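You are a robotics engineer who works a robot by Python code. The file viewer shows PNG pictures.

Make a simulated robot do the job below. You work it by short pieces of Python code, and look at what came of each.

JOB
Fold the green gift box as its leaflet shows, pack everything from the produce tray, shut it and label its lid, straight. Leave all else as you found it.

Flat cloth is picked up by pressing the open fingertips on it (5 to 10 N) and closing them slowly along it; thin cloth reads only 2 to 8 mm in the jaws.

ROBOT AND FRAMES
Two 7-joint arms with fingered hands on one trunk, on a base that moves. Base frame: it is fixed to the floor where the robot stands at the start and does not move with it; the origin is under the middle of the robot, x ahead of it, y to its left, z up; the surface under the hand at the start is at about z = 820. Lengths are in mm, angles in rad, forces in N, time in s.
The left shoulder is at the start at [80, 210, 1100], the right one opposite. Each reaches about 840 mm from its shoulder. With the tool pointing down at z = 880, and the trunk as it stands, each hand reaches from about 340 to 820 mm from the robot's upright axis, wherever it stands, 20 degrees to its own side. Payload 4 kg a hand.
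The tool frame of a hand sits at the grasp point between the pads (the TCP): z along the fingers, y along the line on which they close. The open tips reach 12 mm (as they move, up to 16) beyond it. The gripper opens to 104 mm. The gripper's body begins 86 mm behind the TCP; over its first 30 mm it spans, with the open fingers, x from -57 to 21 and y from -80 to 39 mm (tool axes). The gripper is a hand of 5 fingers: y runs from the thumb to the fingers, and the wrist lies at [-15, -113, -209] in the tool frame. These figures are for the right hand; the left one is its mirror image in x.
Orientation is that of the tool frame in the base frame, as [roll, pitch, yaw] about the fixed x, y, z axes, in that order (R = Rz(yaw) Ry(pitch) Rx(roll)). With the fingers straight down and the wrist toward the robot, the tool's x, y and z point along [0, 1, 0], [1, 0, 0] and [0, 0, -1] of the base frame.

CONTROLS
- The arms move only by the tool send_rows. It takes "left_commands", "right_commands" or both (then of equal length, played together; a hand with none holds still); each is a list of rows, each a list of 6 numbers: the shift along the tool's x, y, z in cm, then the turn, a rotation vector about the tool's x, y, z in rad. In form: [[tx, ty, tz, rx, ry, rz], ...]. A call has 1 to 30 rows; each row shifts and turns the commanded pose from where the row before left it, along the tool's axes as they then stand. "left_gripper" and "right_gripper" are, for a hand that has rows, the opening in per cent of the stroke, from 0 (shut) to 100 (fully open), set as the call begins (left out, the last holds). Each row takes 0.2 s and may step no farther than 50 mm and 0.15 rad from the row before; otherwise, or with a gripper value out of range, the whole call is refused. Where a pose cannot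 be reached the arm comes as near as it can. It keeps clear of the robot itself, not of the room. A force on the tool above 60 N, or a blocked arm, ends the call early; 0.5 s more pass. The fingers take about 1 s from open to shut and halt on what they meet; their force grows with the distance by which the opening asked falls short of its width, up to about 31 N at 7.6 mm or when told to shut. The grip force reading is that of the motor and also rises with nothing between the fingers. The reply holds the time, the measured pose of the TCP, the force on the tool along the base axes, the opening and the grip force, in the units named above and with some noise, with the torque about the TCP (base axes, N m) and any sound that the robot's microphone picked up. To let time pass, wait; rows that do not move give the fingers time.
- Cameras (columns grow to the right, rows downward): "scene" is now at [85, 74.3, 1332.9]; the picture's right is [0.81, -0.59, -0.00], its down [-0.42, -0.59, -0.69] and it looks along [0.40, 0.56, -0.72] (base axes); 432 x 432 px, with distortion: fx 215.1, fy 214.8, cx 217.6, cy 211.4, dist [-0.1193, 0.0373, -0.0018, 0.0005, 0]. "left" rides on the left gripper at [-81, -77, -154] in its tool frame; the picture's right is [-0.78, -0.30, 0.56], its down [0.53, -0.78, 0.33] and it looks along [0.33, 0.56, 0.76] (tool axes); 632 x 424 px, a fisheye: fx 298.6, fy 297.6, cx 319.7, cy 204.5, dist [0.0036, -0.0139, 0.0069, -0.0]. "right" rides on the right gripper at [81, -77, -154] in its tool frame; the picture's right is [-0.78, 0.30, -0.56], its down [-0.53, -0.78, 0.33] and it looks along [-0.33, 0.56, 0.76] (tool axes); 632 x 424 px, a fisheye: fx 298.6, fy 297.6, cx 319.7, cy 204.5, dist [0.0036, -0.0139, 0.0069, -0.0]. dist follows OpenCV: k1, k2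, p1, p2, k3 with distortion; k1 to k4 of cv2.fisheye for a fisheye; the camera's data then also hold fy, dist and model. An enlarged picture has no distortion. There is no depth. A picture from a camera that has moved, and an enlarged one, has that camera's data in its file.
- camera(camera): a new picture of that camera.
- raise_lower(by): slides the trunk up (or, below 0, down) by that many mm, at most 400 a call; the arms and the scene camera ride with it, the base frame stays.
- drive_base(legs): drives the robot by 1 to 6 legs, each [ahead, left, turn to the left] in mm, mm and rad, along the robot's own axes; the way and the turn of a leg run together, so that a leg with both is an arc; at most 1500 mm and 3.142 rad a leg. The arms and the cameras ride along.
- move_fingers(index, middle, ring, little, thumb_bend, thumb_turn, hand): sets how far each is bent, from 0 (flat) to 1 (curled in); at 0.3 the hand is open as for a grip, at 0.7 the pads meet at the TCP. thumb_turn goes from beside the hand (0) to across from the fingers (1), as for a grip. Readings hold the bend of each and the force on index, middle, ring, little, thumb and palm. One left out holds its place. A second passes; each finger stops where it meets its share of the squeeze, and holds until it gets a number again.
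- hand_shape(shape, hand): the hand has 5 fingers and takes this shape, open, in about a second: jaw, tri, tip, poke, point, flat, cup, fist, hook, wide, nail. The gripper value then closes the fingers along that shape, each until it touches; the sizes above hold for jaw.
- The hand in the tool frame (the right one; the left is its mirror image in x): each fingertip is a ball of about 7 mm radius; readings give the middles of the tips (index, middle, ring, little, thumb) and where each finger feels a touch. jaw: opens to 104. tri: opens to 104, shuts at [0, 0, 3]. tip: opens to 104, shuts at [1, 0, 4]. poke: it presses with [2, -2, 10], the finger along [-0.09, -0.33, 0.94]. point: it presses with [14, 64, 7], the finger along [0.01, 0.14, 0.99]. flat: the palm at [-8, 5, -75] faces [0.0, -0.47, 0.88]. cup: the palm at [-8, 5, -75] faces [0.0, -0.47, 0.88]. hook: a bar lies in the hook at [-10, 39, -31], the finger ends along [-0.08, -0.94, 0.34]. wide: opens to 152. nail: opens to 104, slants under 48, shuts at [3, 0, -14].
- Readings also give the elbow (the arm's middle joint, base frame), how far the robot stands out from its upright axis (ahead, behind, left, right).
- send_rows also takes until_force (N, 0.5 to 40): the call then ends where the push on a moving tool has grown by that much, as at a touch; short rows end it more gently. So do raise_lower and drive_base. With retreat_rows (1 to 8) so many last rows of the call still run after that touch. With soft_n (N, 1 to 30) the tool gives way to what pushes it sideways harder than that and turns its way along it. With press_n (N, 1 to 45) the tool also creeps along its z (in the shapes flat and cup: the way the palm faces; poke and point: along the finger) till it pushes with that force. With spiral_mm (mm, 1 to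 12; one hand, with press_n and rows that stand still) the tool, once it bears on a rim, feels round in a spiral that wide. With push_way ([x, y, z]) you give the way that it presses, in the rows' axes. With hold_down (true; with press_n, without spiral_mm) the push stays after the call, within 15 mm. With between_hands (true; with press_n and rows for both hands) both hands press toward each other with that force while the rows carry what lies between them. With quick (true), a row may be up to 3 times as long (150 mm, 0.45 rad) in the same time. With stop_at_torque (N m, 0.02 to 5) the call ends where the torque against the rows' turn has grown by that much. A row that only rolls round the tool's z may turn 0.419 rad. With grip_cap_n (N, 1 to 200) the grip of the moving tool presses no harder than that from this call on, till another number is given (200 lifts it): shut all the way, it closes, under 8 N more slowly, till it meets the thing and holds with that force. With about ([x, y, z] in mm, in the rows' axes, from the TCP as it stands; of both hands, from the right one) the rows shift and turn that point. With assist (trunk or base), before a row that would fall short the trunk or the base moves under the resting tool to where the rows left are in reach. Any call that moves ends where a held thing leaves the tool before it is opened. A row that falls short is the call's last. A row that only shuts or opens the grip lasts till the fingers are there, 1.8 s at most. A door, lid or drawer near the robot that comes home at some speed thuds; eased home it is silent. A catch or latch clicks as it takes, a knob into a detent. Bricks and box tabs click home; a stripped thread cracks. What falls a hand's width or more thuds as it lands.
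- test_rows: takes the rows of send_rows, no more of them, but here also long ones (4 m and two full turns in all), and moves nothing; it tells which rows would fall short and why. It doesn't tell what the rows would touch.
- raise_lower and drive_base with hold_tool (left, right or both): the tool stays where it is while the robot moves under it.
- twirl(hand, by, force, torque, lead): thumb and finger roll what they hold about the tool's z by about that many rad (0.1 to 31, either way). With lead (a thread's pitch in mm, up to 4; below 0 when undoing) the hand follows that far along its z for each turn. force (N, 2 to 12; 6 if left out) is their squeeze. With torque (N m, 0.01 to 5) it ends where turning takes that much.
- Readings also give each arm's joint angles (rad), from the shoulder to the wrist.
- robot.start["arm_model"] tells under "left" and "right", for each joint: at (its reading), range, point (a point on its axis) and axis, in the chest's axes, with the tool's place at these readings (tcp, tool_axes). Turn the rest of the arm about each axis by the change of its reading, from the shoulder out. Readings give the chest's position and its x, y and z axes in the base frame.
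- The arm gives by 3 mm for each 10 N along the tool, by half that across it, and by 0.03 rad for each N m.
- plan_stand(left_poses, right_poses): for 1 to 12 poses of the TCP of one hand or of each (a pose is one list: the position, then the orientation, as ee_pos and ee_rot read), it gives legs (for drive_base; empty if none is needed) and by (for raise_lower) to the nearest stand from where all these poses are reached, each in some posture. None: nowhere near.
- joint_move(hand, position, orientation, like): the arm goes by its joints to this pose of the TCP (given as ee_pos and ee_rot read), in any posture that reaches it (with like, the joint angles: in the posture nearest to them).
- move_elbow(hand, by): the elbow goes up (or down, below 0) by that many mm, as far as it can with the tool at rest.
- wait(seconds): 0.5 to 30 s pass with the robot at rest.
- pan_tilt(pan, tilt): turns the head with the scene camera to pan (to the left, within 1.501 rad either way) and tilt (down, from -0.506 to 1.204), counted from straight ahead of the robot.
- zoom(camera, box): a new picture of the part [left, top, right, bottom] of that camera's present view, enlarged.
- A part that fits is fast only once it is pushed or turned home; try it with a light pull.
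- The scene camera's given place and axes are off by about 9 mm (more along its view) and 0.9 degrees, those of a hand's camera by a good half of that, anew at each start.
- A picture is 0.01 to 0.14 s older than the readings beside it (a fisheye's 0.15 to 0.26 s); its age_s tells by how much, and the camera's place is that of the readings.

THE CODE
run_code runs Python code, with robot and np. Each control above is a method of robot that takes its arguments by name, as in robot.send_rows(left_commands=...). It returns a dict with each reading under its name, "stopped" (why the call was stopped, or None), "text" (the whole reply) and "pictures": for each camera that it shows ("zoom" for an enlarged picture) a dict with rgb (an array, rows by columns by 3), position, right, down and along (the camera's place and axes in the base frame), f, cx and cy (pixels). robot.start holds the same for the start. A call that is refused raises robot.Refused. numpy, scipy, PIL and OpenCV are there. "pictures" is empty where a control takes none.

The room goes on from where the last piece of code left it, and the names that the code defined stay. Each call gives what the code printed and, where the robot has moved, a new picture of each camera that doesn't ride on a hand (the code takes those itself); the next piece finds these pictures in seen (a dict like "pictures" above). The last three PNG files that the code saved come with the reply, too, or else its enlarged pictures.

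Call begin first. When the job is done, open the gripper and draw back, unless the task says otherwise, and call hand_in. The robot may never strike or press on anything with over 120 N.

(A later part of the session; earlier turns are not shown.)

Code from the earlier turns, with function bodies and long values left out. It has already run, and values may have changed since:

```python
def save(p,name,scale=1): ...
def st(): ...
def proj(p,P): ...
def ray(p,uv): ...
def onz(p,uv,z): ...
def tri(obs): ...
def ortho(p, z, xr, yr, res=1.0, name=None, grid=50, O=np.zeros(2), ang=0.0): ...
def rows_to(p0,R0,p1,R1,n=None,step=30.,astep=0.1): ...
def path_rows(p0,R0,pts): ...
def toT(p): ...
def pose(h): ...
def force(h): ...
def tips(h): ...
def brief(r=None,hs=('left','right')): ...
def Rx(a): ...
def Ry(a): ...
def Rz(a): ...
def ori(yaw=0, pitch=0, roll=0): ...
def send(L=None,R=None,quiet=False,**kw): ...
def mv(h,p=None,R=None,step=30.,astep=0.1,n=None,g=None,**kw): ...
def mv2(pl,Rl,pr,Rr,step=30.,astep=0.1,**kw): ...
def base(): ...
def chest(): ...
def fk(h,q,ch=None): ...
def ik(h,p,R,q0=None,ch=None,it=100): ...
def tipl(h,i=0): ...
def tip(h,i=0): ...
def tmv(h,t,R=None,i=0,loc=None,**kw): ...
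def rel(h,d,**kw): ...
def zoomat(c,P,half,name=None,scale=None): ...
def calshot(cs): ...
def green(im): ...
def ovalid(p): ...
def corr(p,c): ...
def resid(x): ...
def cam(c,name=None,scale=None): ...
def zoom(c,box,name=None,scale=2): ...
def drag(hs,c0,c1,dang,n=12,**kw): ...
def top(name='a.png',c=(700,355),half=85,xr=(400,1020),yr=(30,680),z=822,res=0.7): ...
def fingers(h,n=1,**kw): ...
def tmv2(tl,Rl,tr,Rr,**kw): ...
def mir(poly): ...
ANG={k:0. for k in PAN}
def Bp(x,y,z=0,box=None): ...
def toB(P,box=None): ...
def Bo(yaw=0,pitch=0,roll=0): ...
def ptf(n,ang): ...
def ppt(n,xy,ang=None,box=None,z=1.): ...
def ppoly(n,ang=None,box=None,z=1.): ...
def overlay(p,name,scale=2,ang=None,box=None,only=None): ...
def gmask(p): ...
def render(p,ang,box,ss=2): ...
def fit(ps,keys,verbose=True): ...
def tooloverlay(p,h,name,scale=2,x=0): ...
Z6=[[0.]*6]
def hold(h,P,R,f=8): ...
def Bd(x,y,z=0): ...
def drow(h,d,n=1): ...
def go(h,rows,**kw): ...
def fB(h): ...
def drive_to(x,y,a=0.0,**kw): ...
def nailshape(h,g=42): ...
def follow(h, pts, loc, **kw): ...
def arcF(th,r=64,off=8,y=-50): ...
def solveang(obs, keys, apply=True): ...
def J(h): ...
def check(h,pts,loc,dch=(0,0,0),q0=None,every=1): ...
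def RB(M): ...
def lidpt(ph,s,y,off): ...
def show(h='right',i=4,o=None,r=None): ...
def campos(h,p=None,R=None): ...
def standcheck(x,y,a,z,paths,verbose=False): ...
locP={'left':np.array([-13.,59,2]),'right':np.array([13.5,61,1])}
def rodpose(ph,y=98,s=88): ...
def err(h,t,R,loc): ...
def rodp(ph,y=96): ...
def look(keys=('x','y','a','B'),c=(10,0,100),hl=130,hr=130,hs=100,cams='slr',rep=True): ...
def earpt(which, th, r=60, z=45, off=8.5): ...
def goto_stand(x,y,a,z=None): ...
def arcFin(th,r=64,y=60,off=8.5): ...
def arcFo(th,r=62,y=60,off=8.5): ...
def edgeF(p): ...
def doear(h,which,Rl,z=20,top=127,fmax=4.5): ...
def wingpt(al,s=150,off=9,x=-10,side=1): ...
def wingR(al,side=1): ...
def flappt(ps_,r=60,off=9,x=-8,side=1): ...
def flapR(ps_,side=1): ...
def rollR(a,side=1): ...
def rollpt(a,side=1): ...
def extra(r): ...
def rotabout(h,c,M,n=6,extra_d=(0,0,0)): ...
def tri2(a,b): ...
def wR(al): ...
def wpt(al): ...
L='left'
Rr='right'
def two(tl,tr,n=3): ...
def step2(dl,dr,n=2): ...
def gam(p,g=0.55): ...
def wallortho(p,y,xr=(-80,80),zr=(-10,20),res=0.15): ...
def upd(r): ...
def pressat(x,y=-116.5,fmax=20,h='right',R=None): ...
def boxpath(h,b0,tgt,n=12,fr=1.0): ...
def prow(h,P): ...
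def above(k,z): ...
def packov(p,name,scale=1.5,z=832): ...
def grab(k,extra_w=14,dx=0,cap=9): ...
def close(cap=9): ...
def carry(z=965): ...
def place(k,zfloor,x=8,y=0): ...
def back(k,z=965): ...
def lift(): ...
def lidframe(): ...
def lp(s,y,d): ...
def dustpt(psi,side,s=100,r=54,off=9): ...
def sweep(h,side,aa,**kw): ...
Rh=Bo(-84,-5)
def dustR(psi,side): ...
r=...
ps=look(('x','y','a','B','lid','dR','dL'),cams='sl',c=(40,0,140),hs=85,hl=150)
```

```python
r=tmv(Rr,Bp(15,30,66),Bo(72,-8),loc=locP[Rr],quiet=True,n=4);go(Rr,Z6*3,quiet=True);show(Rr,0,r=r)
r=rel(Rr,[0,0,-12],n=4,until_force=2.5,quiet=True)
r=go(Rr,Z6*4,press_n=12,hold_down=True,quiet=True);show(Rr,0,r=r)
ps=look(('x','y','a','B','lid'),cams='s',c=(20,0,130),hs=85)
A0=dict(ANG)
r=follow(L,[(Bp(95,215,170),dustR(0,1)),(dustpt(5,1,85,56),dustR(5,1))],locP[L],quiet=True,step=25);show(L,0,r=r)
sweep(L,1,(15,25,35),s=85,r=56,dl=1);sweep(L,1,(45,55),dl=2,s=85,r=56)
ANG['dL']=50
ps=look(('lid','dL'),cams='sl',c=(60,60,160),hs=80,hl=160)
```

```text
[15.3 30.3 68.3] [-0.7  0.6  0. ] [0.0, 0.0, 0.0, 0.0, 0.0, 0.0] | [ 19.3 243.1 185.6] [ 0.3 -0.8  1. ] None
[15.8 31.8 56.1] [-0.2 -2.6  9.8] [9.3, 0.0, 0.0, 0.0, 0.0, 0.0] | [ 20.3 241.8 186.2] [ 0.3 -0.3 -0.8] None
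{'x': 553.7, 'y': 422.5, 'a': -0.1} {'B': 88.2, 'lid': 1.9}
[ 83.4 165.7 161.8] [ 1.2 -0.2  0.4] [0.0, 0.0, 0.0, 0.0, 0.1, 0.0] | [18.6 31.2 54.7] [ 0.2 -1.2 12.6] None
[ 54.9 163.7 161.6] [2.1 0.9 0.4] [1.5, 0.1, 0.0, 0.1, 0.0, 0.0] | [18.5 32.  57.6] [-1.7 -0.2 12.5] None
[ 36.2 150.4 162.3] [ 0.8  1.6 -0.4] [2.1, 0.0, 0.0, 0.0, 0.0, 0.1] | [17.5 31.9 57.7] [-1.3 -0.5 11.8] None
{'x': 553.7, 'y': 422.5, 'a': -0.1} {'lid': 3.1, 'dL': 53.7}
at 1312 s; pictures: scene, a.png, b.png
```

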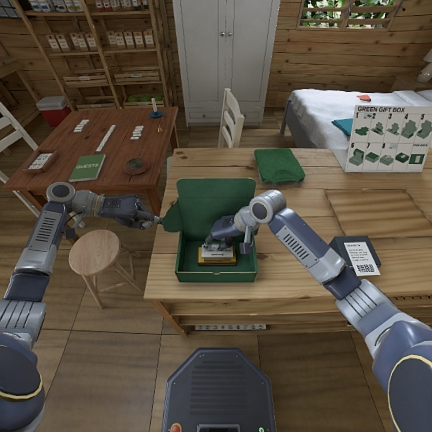

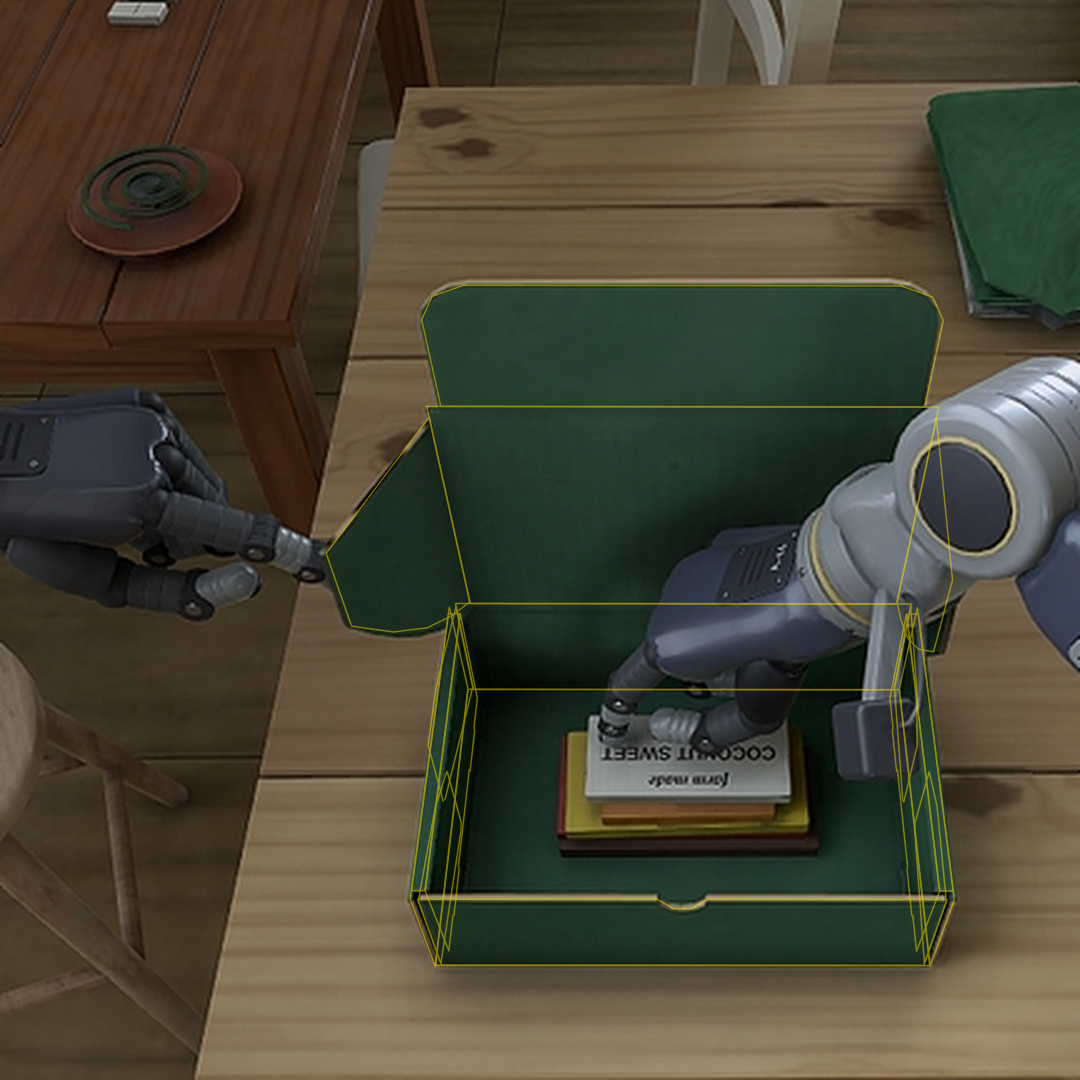

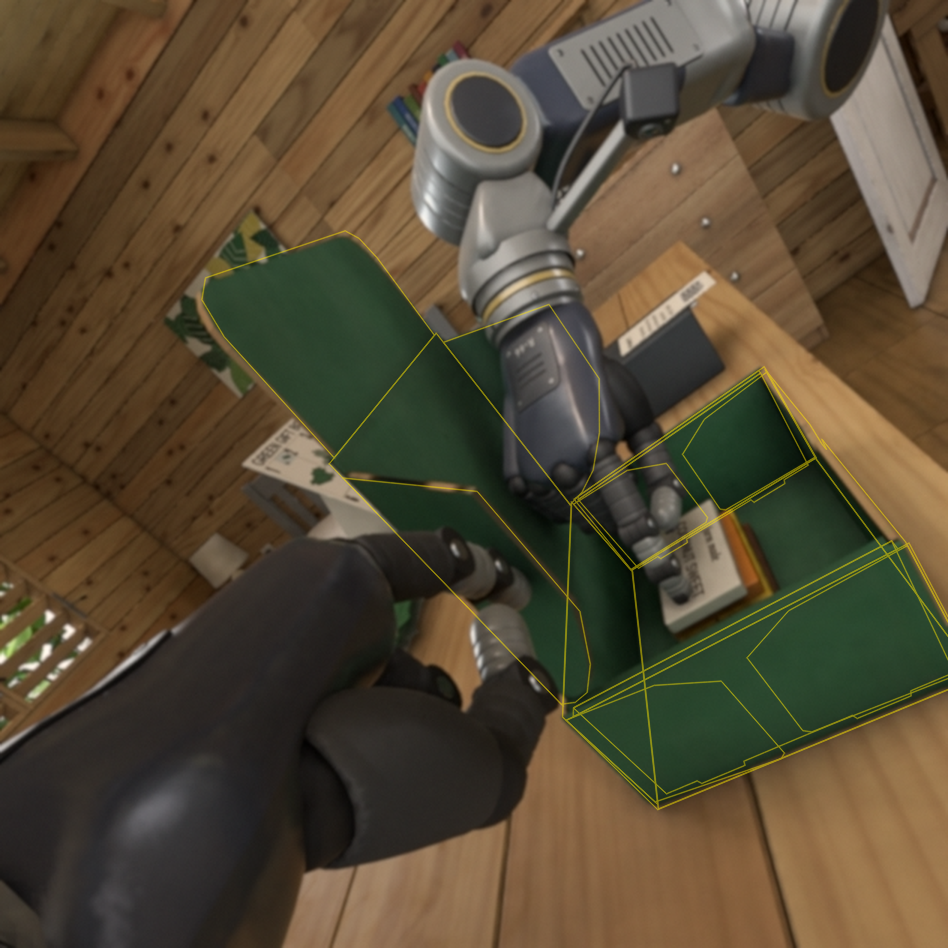

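```python
sweep(L,1,(65,75),dl=1,s=88,r=54);sweep(L,1,(85,95,105),s=88,r=54);sweep(L,1,(113,121),s=88,r=54)
ANG['dL']=120
ps=look(('x','y','a','dL'),cams='s',c=(40,30,140),hs=85)
sweep(L,1,(105,90,75,60),s=88,r=54)
r=follow(Rr,[(Bp(10,30,80),Bo(72,-8)),(Bp(-45,10,130),Bo(55,-5)),(Bp(-70,-130,170),Bo(50,10))],locP[Rr],quiet=True,step=20);show(Rr,0,r=r)
ANG['dL']=85
ps=look(('x','y','a','B','lid','dL','dR'),cams='slr',c=(40,0,140),hs=85,hl=160,hr=160)
```

```text
[ 30.  133.3 166.8] [-0.7  1.5 -0.2] [1.7, 0.0, 0.0, 0.0, 0.0, 0.1] | [18.  31.9 56.9] [ 0.6  1.1 11.8] None
[ 23.3 103.5 167.5] [-0.2  1.8  0.2] [1.7, 0.0, 0.0, 0.0, 0.0, 0.0] | [18.5 31.5 55.3] [-0.1  0.7 13. ] None
[ 28.4  89.8 167.2] [-0.8  2.8  0.7] [1.6, 0.0, 0.1, 0.0, 0.1, 0.0] | [18.  31.9 55.5] [-0.2  0.9 12.3] None
{'x': 556.8, 'y': 422.0, 'a': 0.2} {'dL': 121.8}
[ 36.9 144.3 164.5] [-0.4 -0.7 -0.1] [0.0, 0.0, 0.0, 0.0, 0.0, 0.1] | [14.7 31.9 54.7] [-0.1 -0.2 12.9] None
[ -71.  -126.9  167.5] [-0.5  0.7  0. ] [0.0, 0.0, 0.1, 0.0, 0.0, 0.0] | [ 37.3 145.7 164.8] [ 0.2  0.8 -1.1] None
{'x': 555.0, 'y': 420.7, 'a': -0.3} {'B': 89.4, 'lid': 1.0, 'dL': 78.6, 'dR': 88.2}
at 1323 s; pictures: scene, a.png, b.png, c.png
```

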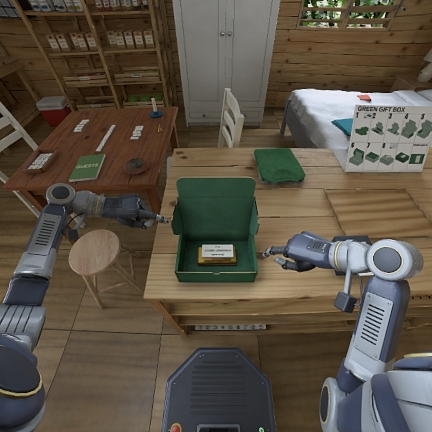

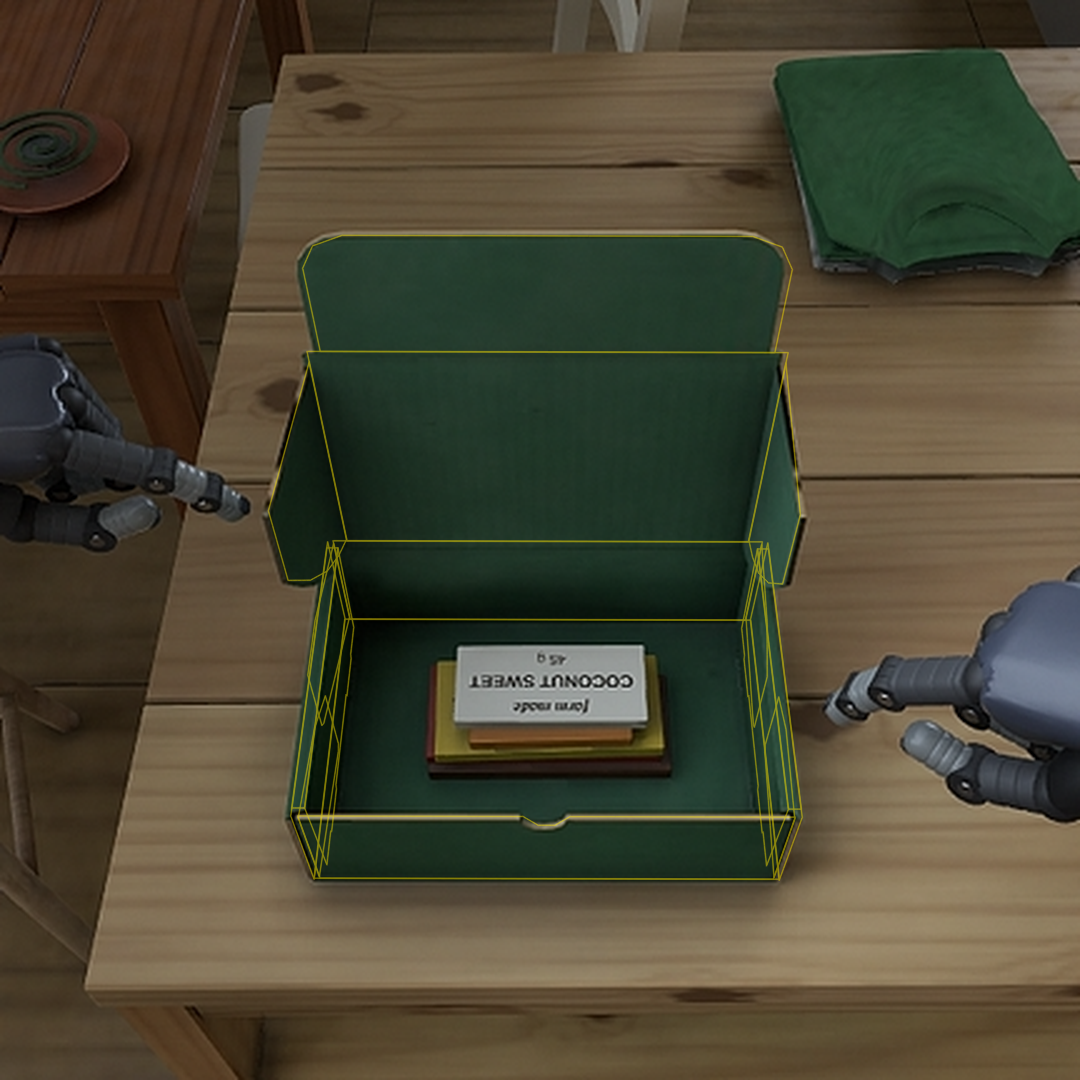

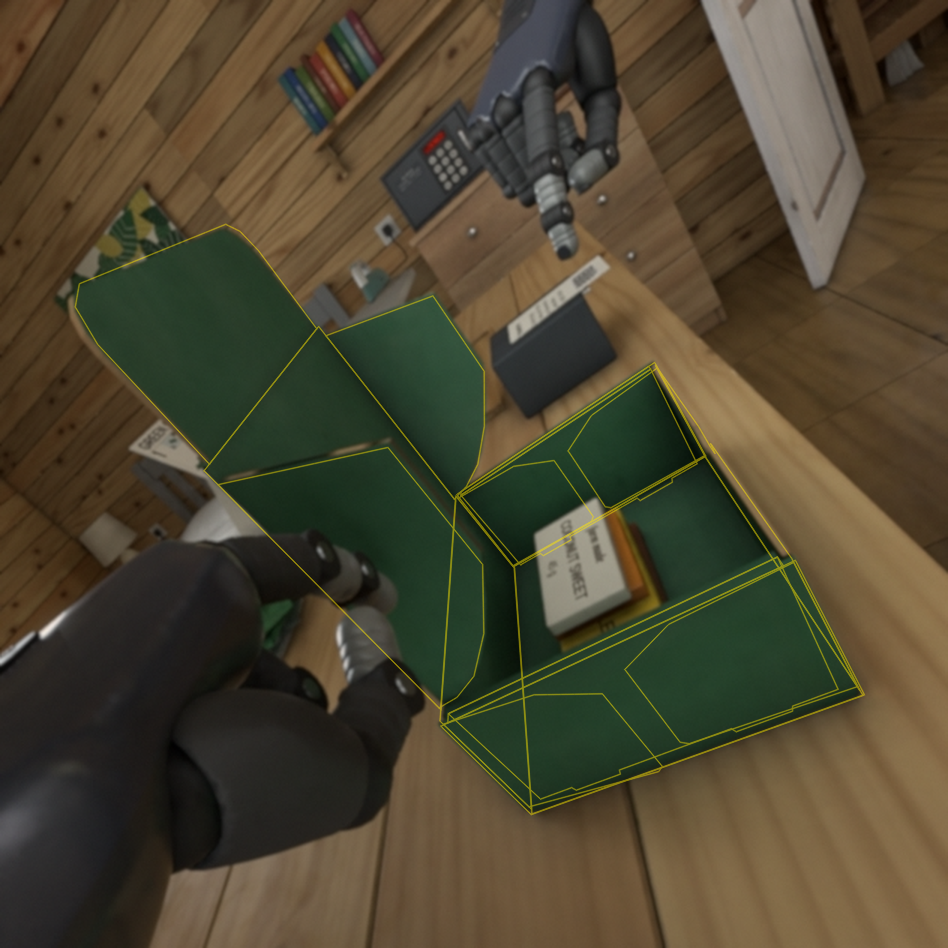

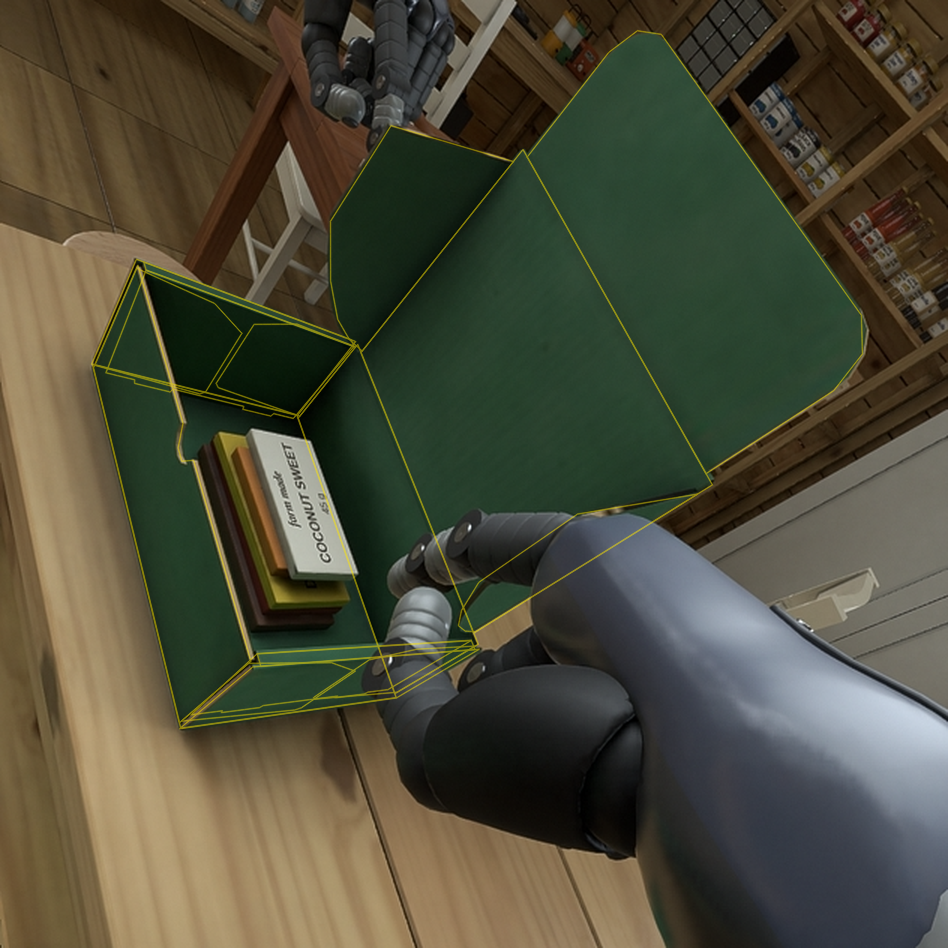

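```python
A0=dict(ANG)
def tuckpt(ph,r=58,off=9,y=-5):
    t=np.radians(ph);return lp(152+r*np.cos(t)+off*np.sin(t),y,r*np.sin(t)-off*np.cos(t))
def tuckR(ph): return Bo(np.interp(ph,[0,110],[88,75]),-5,np.interp(ph,[0,60,110],[8,0,-15]))
Rb=Bo(-15,55)
check(Rr,[(tuckpt(a),tuckR(a)) for a in(-10,50,110)],locP[Rr]);check(L,[(lp(137,-5,9),Rb),(lp(85,-5,9),Rb)],locP[L])
r=follow(L,[(Bp(20,190,180),Bo(-70,25)),(Bp(-70,130,215),Bo(-45,40)),(Bp(-30,5,215),Bo(-20,52)),(lp(137,-5,22),Rb)],locP[L],quiet=True,step=25);show(L,0,r=r);J(L)
r=follow(Rr,[(Bp(-50,-170,260),Bo(60,5)),(Bp(40,-150,345),Bo(80,-5)),(Bp(108,-20,330),tuckR(0)),(tuckpt(-12),tuckR(0))],locP[Rr],quiet=True,step=25);show(Rr,0,r=r);J(Rr)
ps=look(None,cams='slr',c=(60,0,220),hs=85,hl=160,hr=160)
```

```text
0 err 0 0.0 [ 0.25  1.43 -0.93  0.87  1.57 -1.73 -0.88] elbow [ 465.  118. 1206.] wrist [ 704.  257. 1324.]
1 err 0 0.0 [ 0.45  1.28 -0.96  1.42  1.49 -1.64 -0.56] elbow [ 431.   67. 1161.] wrist [ 604.  256. 1318.]
2 err 0 0.0 [ 0.62  1.09 -1.16  1.85  1.1  -1.46 -0.36] elbow [ 386.   40. 1114.] wrist [ 504.  273. 1263.]
0 err 0 0.0 [ 1.12 -0.73 -0.95  1.85  1.38 -0.51 -1.99] elbow [  77.  445. 1045.] wrist [ 367.  515. 1011.]
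1 err 0 0.0 [ 1.12 -0.68 -0.89  1.68  1.66 -0.55 -2.26] elbow [  83.  455. 1034.] wrist [367. 515. 959.]
[-35.6  12.6 213.9] [-0.3 -0.5 -0.4] [0.0, 0.0, 0.1, 0.1, 0.0, 0.0] | [ -68.5 -127.8  167. ] [0.3 0.1 0.1] None
left q [ 1.31 -1.16 -0.5   2.12  1.2  -1.24 -2.1 ] elbow [  98.  358. 1155.]
[ 99.3  -2.4 288.2] [ 0.6 -0.4  0. ] [0.0, 0.1, 0.1, 0.0, 0.0, 0.0] | [-34.6  13.1 213. ] [-0.   0.2  0.4] None
right q [ 0.27  1.46 -1.02  0.86  1.66 -1.69 -0.88] elbow [ 464.  111. 1220.]
at 1332 s; pictures: scene, a.png, b.png, c.png
```

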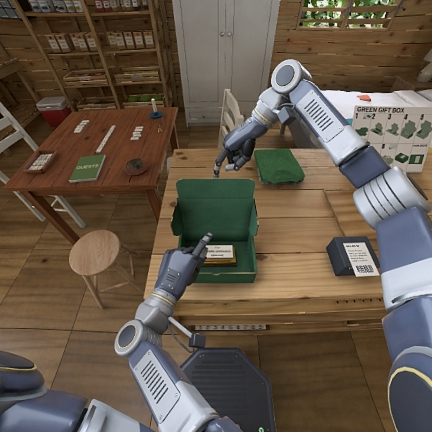

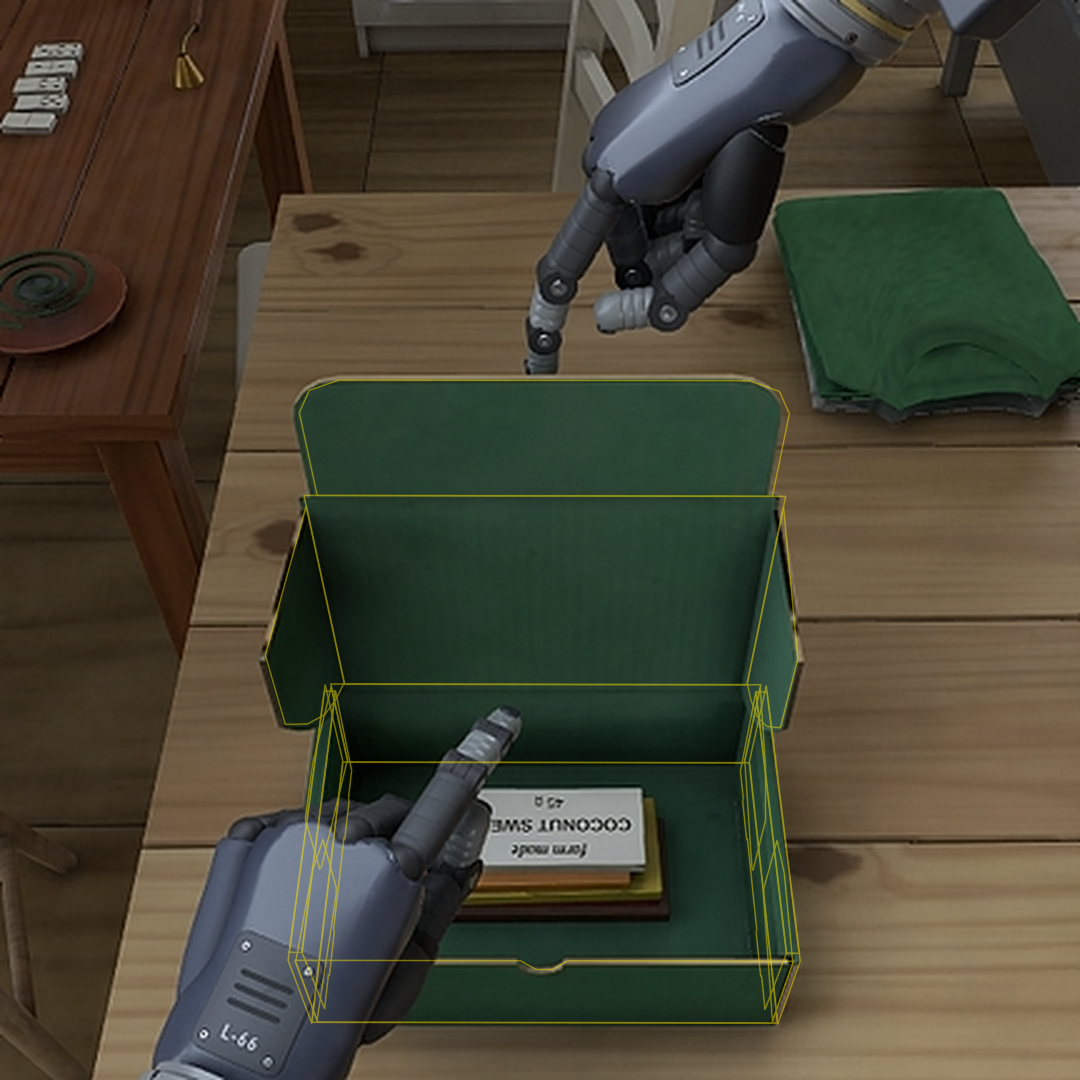

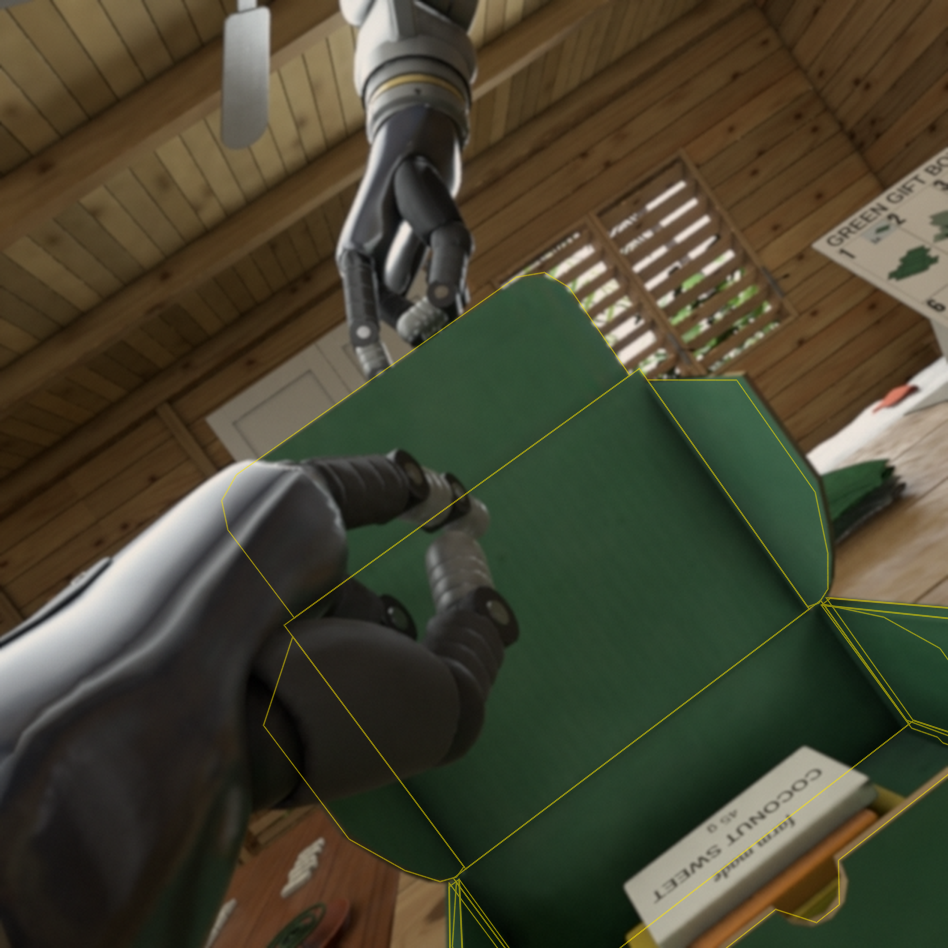

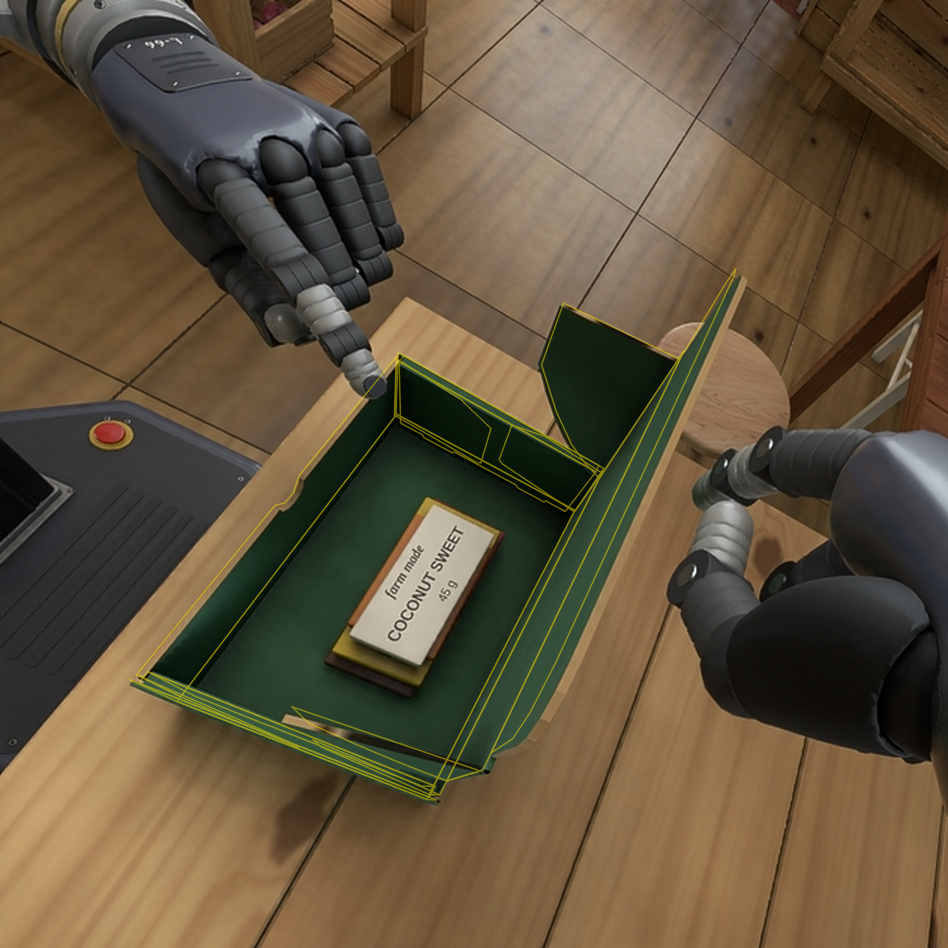

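```python
def tuckR(ph): return Bo(np.interp(ph,[0,110],[86,75]),-5,np.interp(ph,[0,60,110],[3,0,-15]))
pT=[(tuckpt(a),tuckR(a)) for a in(-10,50,110)]
for Rb_,nm in((Bo(-15,55),'55'),(Bo(-22,45),'45')):
  pB=[(lp(137,-5,9),Rb_),(lp(85,-5,9),Rb_)]
  for x,y,a,z in[(100,415,0,1260),(60,415,0,1260),(60,450,0.25,1260),(30,450,0.3,1260),(30,450,0.3,1320),(0,450,0.45,1260),(30,400,0.3,1200),(30,500,0.3,1200)]:
    print(nm,x,y,a,z,[float(v) for v in standcheck(x,y,a,z,[('right',pT,locP[Rr]),('left',pB,locP[L])])])
standcheck(30,450,0.3,1260,[('right',pT,locP[Rr]),('left',pB,locP[L])],verbose=True)
```

```text
55 100 415 0 1260 [0.1, 0.06, 0.2, 0.72]
55 60 415 0 1260 [0.1, 0.13, 0.2, 0.82]
55 60 450 0.25 1260 [0.1, 0.02, 0.2, 0.98]
55 30 450 0.3 1260 [0.1, 0.03, 0.2, 0.3]
55 30 450 0.3 1320 [0.1, 0.05, 0.2, 0.85]
55 0 450 0.45 1260 [0.1, 0.02, 0.2, 0.67]
55 30 400 0.3 1200 [0.1, 0.03, 0.2, 0.96]
55 30 500 0.3 1200 [0.1, 0.02, 0.0, 1.14]
45 100 415 0 1260 [0.1, 0.06, 0.1, 0.59]
45 60 415 0 1260 [0.1, 0.13, 0.1, 0.7]
45 60 450 0.25 1260 [0.1, 0.02, 0.1, 0.92]
45 30 450 0.3 1260 [0.1, 0.03, 0.1, 1.07]
45 30 450 0.3 1320 [0.1, 0.05, 0.2, 1.14]
45 0 450 0.45 1260 [0.1, 0.02, 0.1, 1.07]
45 30 400 0.3 1200 [0.1, 0.03, 0.1, 0.9]
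45 30 500 0.3 1200 [0.1, 0.02, 0.2, 1.04]
right err 0 0.0 [ 0.5   1.26 -0.37  0.95  1.03 -1.97 -1.02] elbow [ 442.  209. 1150.] wrist [ 679.  257. 1329.]
right err 0 0.0 [ 0.64  1.07 -0.48  1.4   1.13 -1.98 -0.76] elbow [ 406.  177. 1101.] wrist [ 598.  257. 1318.]
right err 0 0.0 [ 0.76  0.76 -0.61  1.83  0.86 -1.82 -0.77] elbow [ 339.  174. 1032.] wrist [ 504.  273. 1263.]
left err 0 0.0 [-0.22  0.35 -0.57  1.5  -0.13 -0.38  0.32] elbow [132. 690. 973.] wrist [ 381.  546. 1058.]
left err 0 0.0 [-0.28  0.3  -0.51  1.36 -0.24 -0.21  0.39] elbow [117. 684. 969.] wrist [ 382.  546. 1006.]
at 1332 s; pictures: none, as the robot has not moved
```

```python
r=upd(robot.move_elbow(hand=L,by=-220));print(r['stopped']);J(L)
r=tmv(L,Bp(10,0,215),Rb,loc=locP[L],quiet=True);show(L,0,r=r);J(L)
r=tmv(L,lp(137,-5,22),Rb,loc=locP[L],quiet=True,step=15);show(L,0,r=r);J(L)
r=tmv(Rr,tuckpt(-10),tuckR(0),loc=locP[Rr],quiet=True);show(Rr,0,r=r)
ps=look(None,cams='sl',c=(60,0,220),hs=85,hl=160,hr=160)
```

```text
None
left q [ 1.31 -1.15 -0.49  2.11  1.21 -1.24 -2.1 ] elbow [ 100.  359. 1162.]
[-28.4  11.1 213.8] [-1.1 -0.4  0.9] [0.1, 0.0, 0.0, 0.1, 0.1, 0.0] | [ 99.2  -2.4 288.6] [-0.7 -0.3  0.5] None
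left q [ 1.31 -1.16 -0.52  2.1   1.21 -1.21 -2.12] elbow [  98.  356. 1158.]
[ 54.2  -2.7 214.6] [0.2 0.2 0.1] [0.1, 0.1, 0.1, 0.0, 0.1, 0.1] | [ 99.1  -2.5 288.3] [-0.1 -1.   0.1] None
left q [ 1.32 -1.   -0.83  1.88  1.27 -0.82 -2.15] elbow [ 102.  381. 1112.]
[ 93.   -3.7 284. ] [ 0.3 -0.3  0.1] [0.0, 0.0, 0.1, 0.1, 0.0, 0.1] | [ 54.1  -2.8 214.5] [-0.1 -0.1  0.3] None
at 1337 s; pictures: scene, a.png, b.png
```

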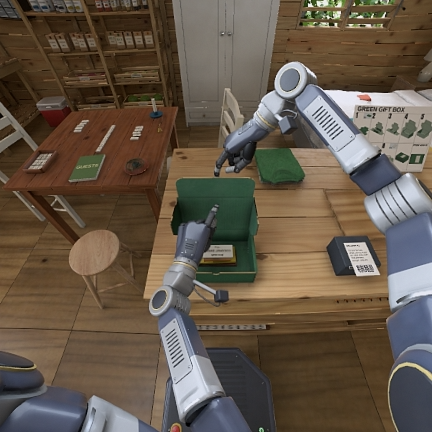

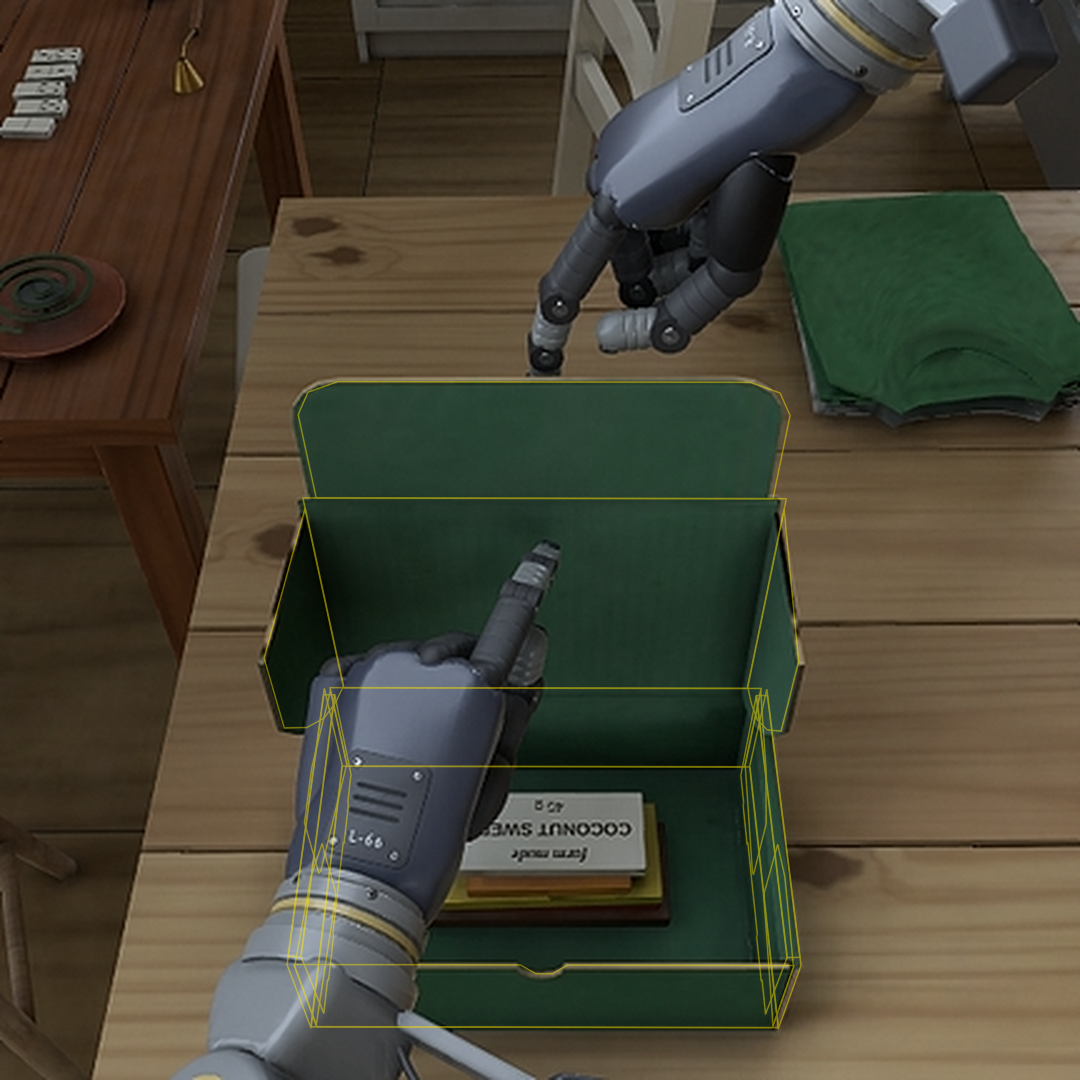

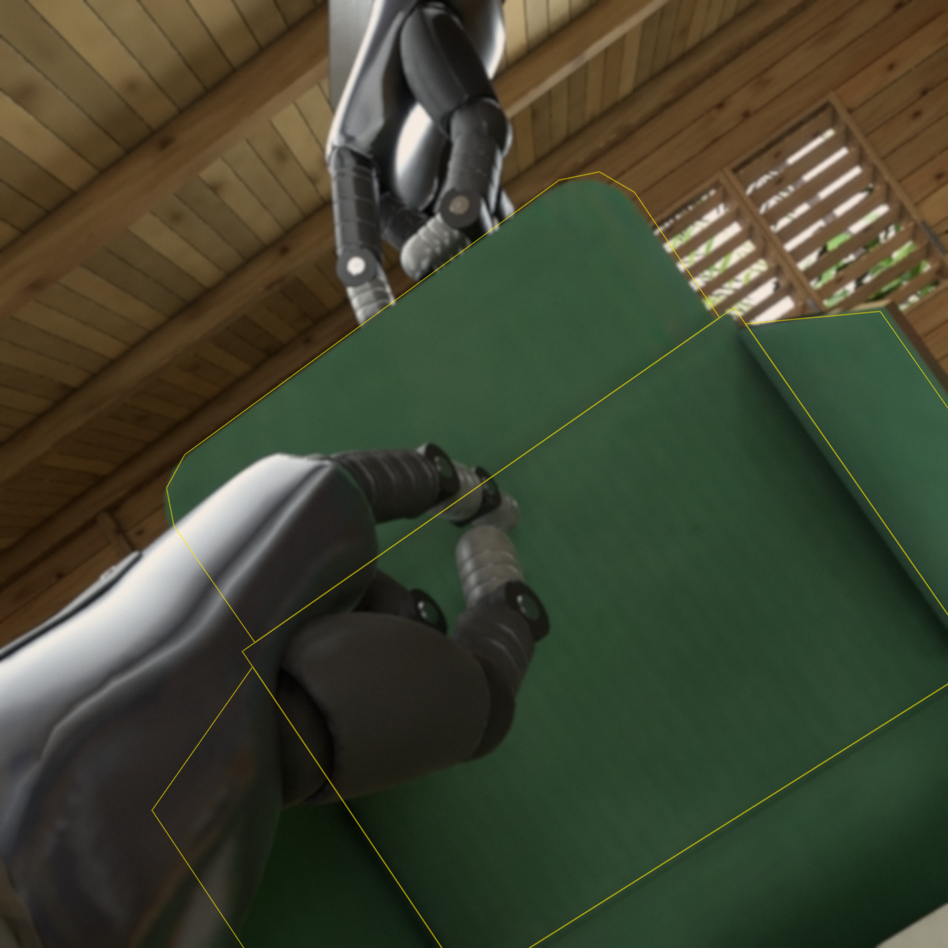

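```python
r=tmv(L,lp(137,-4,10),Rb,loc=locP[L],quiet=True,step=5);show(L,0,r=r)
def tsweep(aa,sb,db=10,r_=57):
    sv=dict(ANG);ANG.update(B=A0['B'],lid=A0['lid'])
    PR=[(tuckpt(a,r_),tuckR(a)) for a in aa];s0=tsweep.s;PL=[(lp(s,-4,db),Rb) for s in np.linspace(s0,sb,len(aa)+1)[1:]];tsweep.s=sb
    ANG.update(sv)
    r=send(prow(L,PL),prow(Rr,PR),quiet=True);show(Rr,0,r=r)
tsweep.s=137
tsweep((-4,2,8,14,20),137);tsweep((26,32,38,44),135)
ANG['tuck']=40
ps=look(('x','y','a','lid','tuck'),cams='sr',c=(40,0,170),hs=90,hr=160)
```

```text
[ 66.4  -5.3 213.4] [-0.2  0.1  0. ] [0.0, 0.0, 0.0, 0.0, 0.0, 0.0] | [ 93.   -3.8 284. ] [0.2 0.2 0. ] None
[ 70.2  -3.5 289.2] [ 3.4 -1.   0.9] [3.0, 0.0, 0.0, 0.0, 0.0, 0.0] | [ 63.7  -4.  215.4] [-4.8  1.1  1. ] None
[ 46.1  -1.8 279.4] [ 4.9 -0.5  1.1] [4.7, 0.0, 0.0, 0.0, 0.0, 0.0] | [ 65.3  -2.7 212.9] [-6.9 -0.2  0.9] None
{'x': 591.1, 'y': 417.8, 'a': 2.6} {'lid': 15.0, 'tuck': 23.8}
at 1341 s; pictures: scene, a.png, c.png
```

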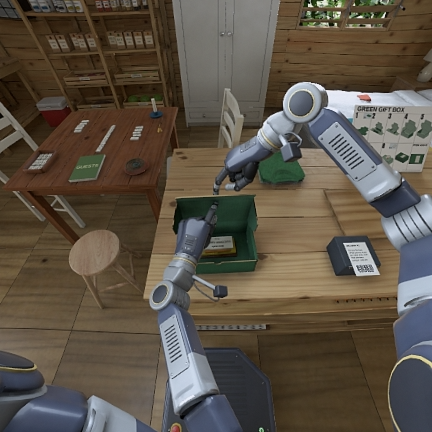

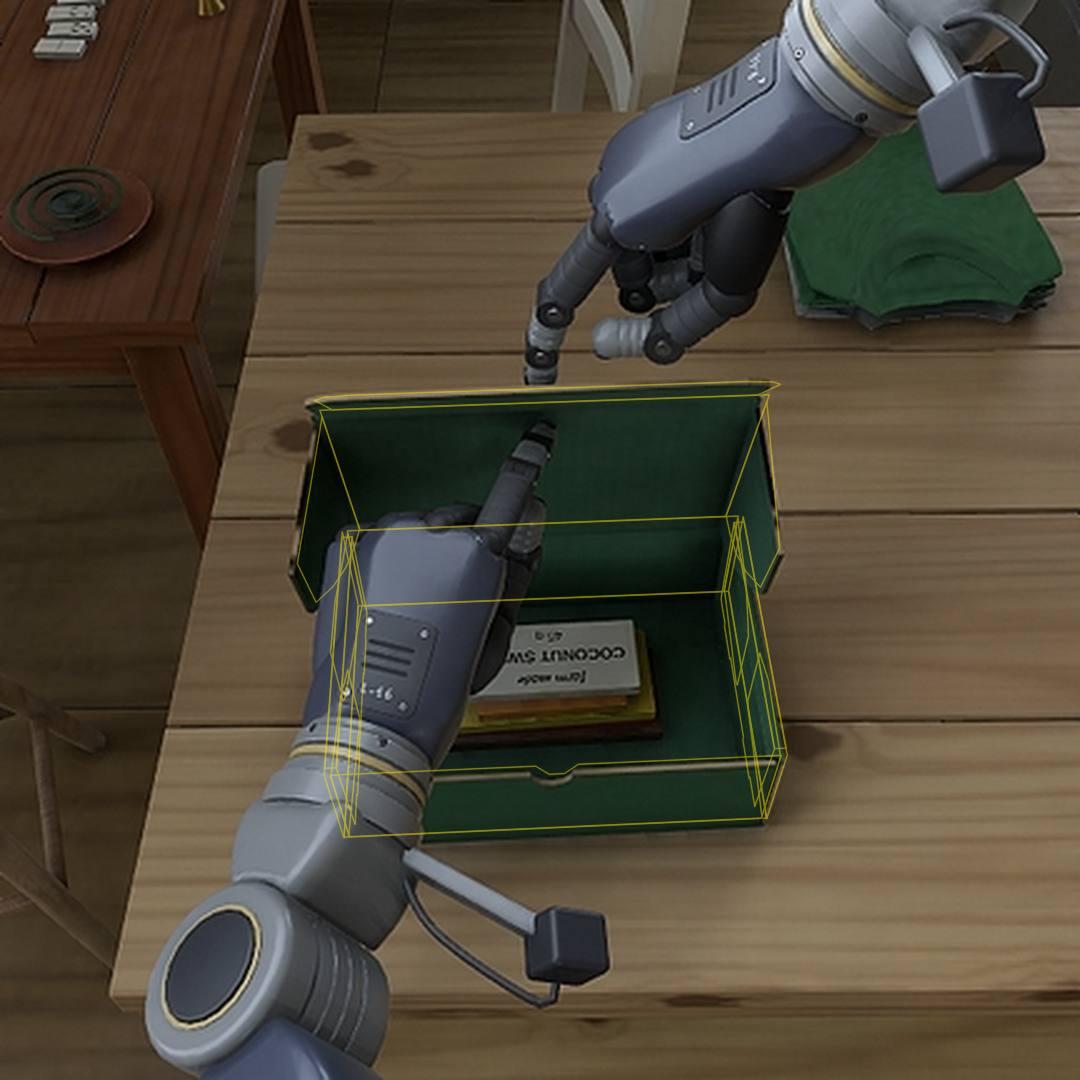

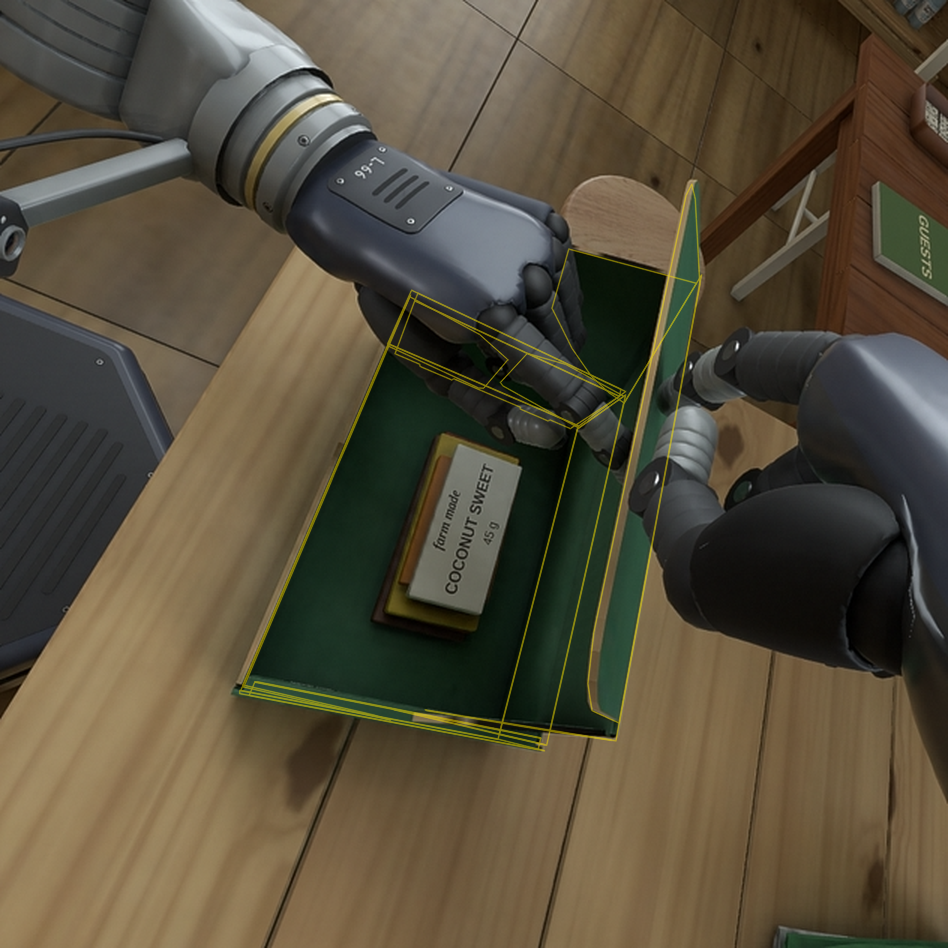

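```python
ps=look(('x','y','a','B','lid','tuck'),cams='sr',c=(40,0,150),hs=90,hr=160)
def tolid(P):
    H,dl,ni=lidframe();q=toB(P)-H;return np.array([q@dl,q[1],q@ni])
a_,b_=tolid(tip(Rr)),tolid(tip(L));print(a_,b_,np.degrees(np.arctan2(a_[2],a_[0]-152))+9,np.hypot(a_[2],a_[0]-152))
A0=dict(ANG)
def tuckR(ph): return Bo(np.interp(ph,[30,110],[80,72]),-5,np.interp(ph,[25,60,110],[0,-5,-22]))
Rb=pose(L)[1]
def tsweep(aa,sb,db=9,r_=57):
    sv=dict(ANG);ANG.update(B=A0['B'],lid=A0['lid'])
    PR=[(tuckpt(a,r_,y=-3),tuckR(a)) for a in aa];s0=tsweep.s;PL=[(lp(s,-3,db),Rb) for s in np.linspace(s0,sb,len(aa)+1)[1:]];tsweep.s=sb
    ANG.update(sv)
    r=send(prow(L,PL),prow(Rr,PR),quiet=True);show(Rr,0,r=r)
tsweep.s=b_[0]
tsweep((34,40,46,52),134,b_[2])
ANG['tuck']=50
ps=look(('x','y','a','lid','tuck'),cams='sr',c=(40,0,150),hs=90,hr=160)
```

```text
{'x': 591.1, 'y': 417.8, 'a': 2.5} {'B': 89.4, 'lid': 14.8, 'tuck': 25.5}
[212.357   0.565  17.58 ] [140.909  -2.265  14.671] 25.23941714240078 62.86543237598607
[ -9.9  -0.8 257.8] [3.4 1.9 3.4] [4.2, 0.0, 0.0, 0.1, 0.0, 0.1] | [ 31.8  -2.8 209.8] [-6.3  1.5 -0.3] None
{'x': 587.6, 'y': 417.1, 'a': 3.0} {'lid': 13.5, 'tuck': 51.7}
at 1344 s; pictures: scene, a.png, c.png
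```

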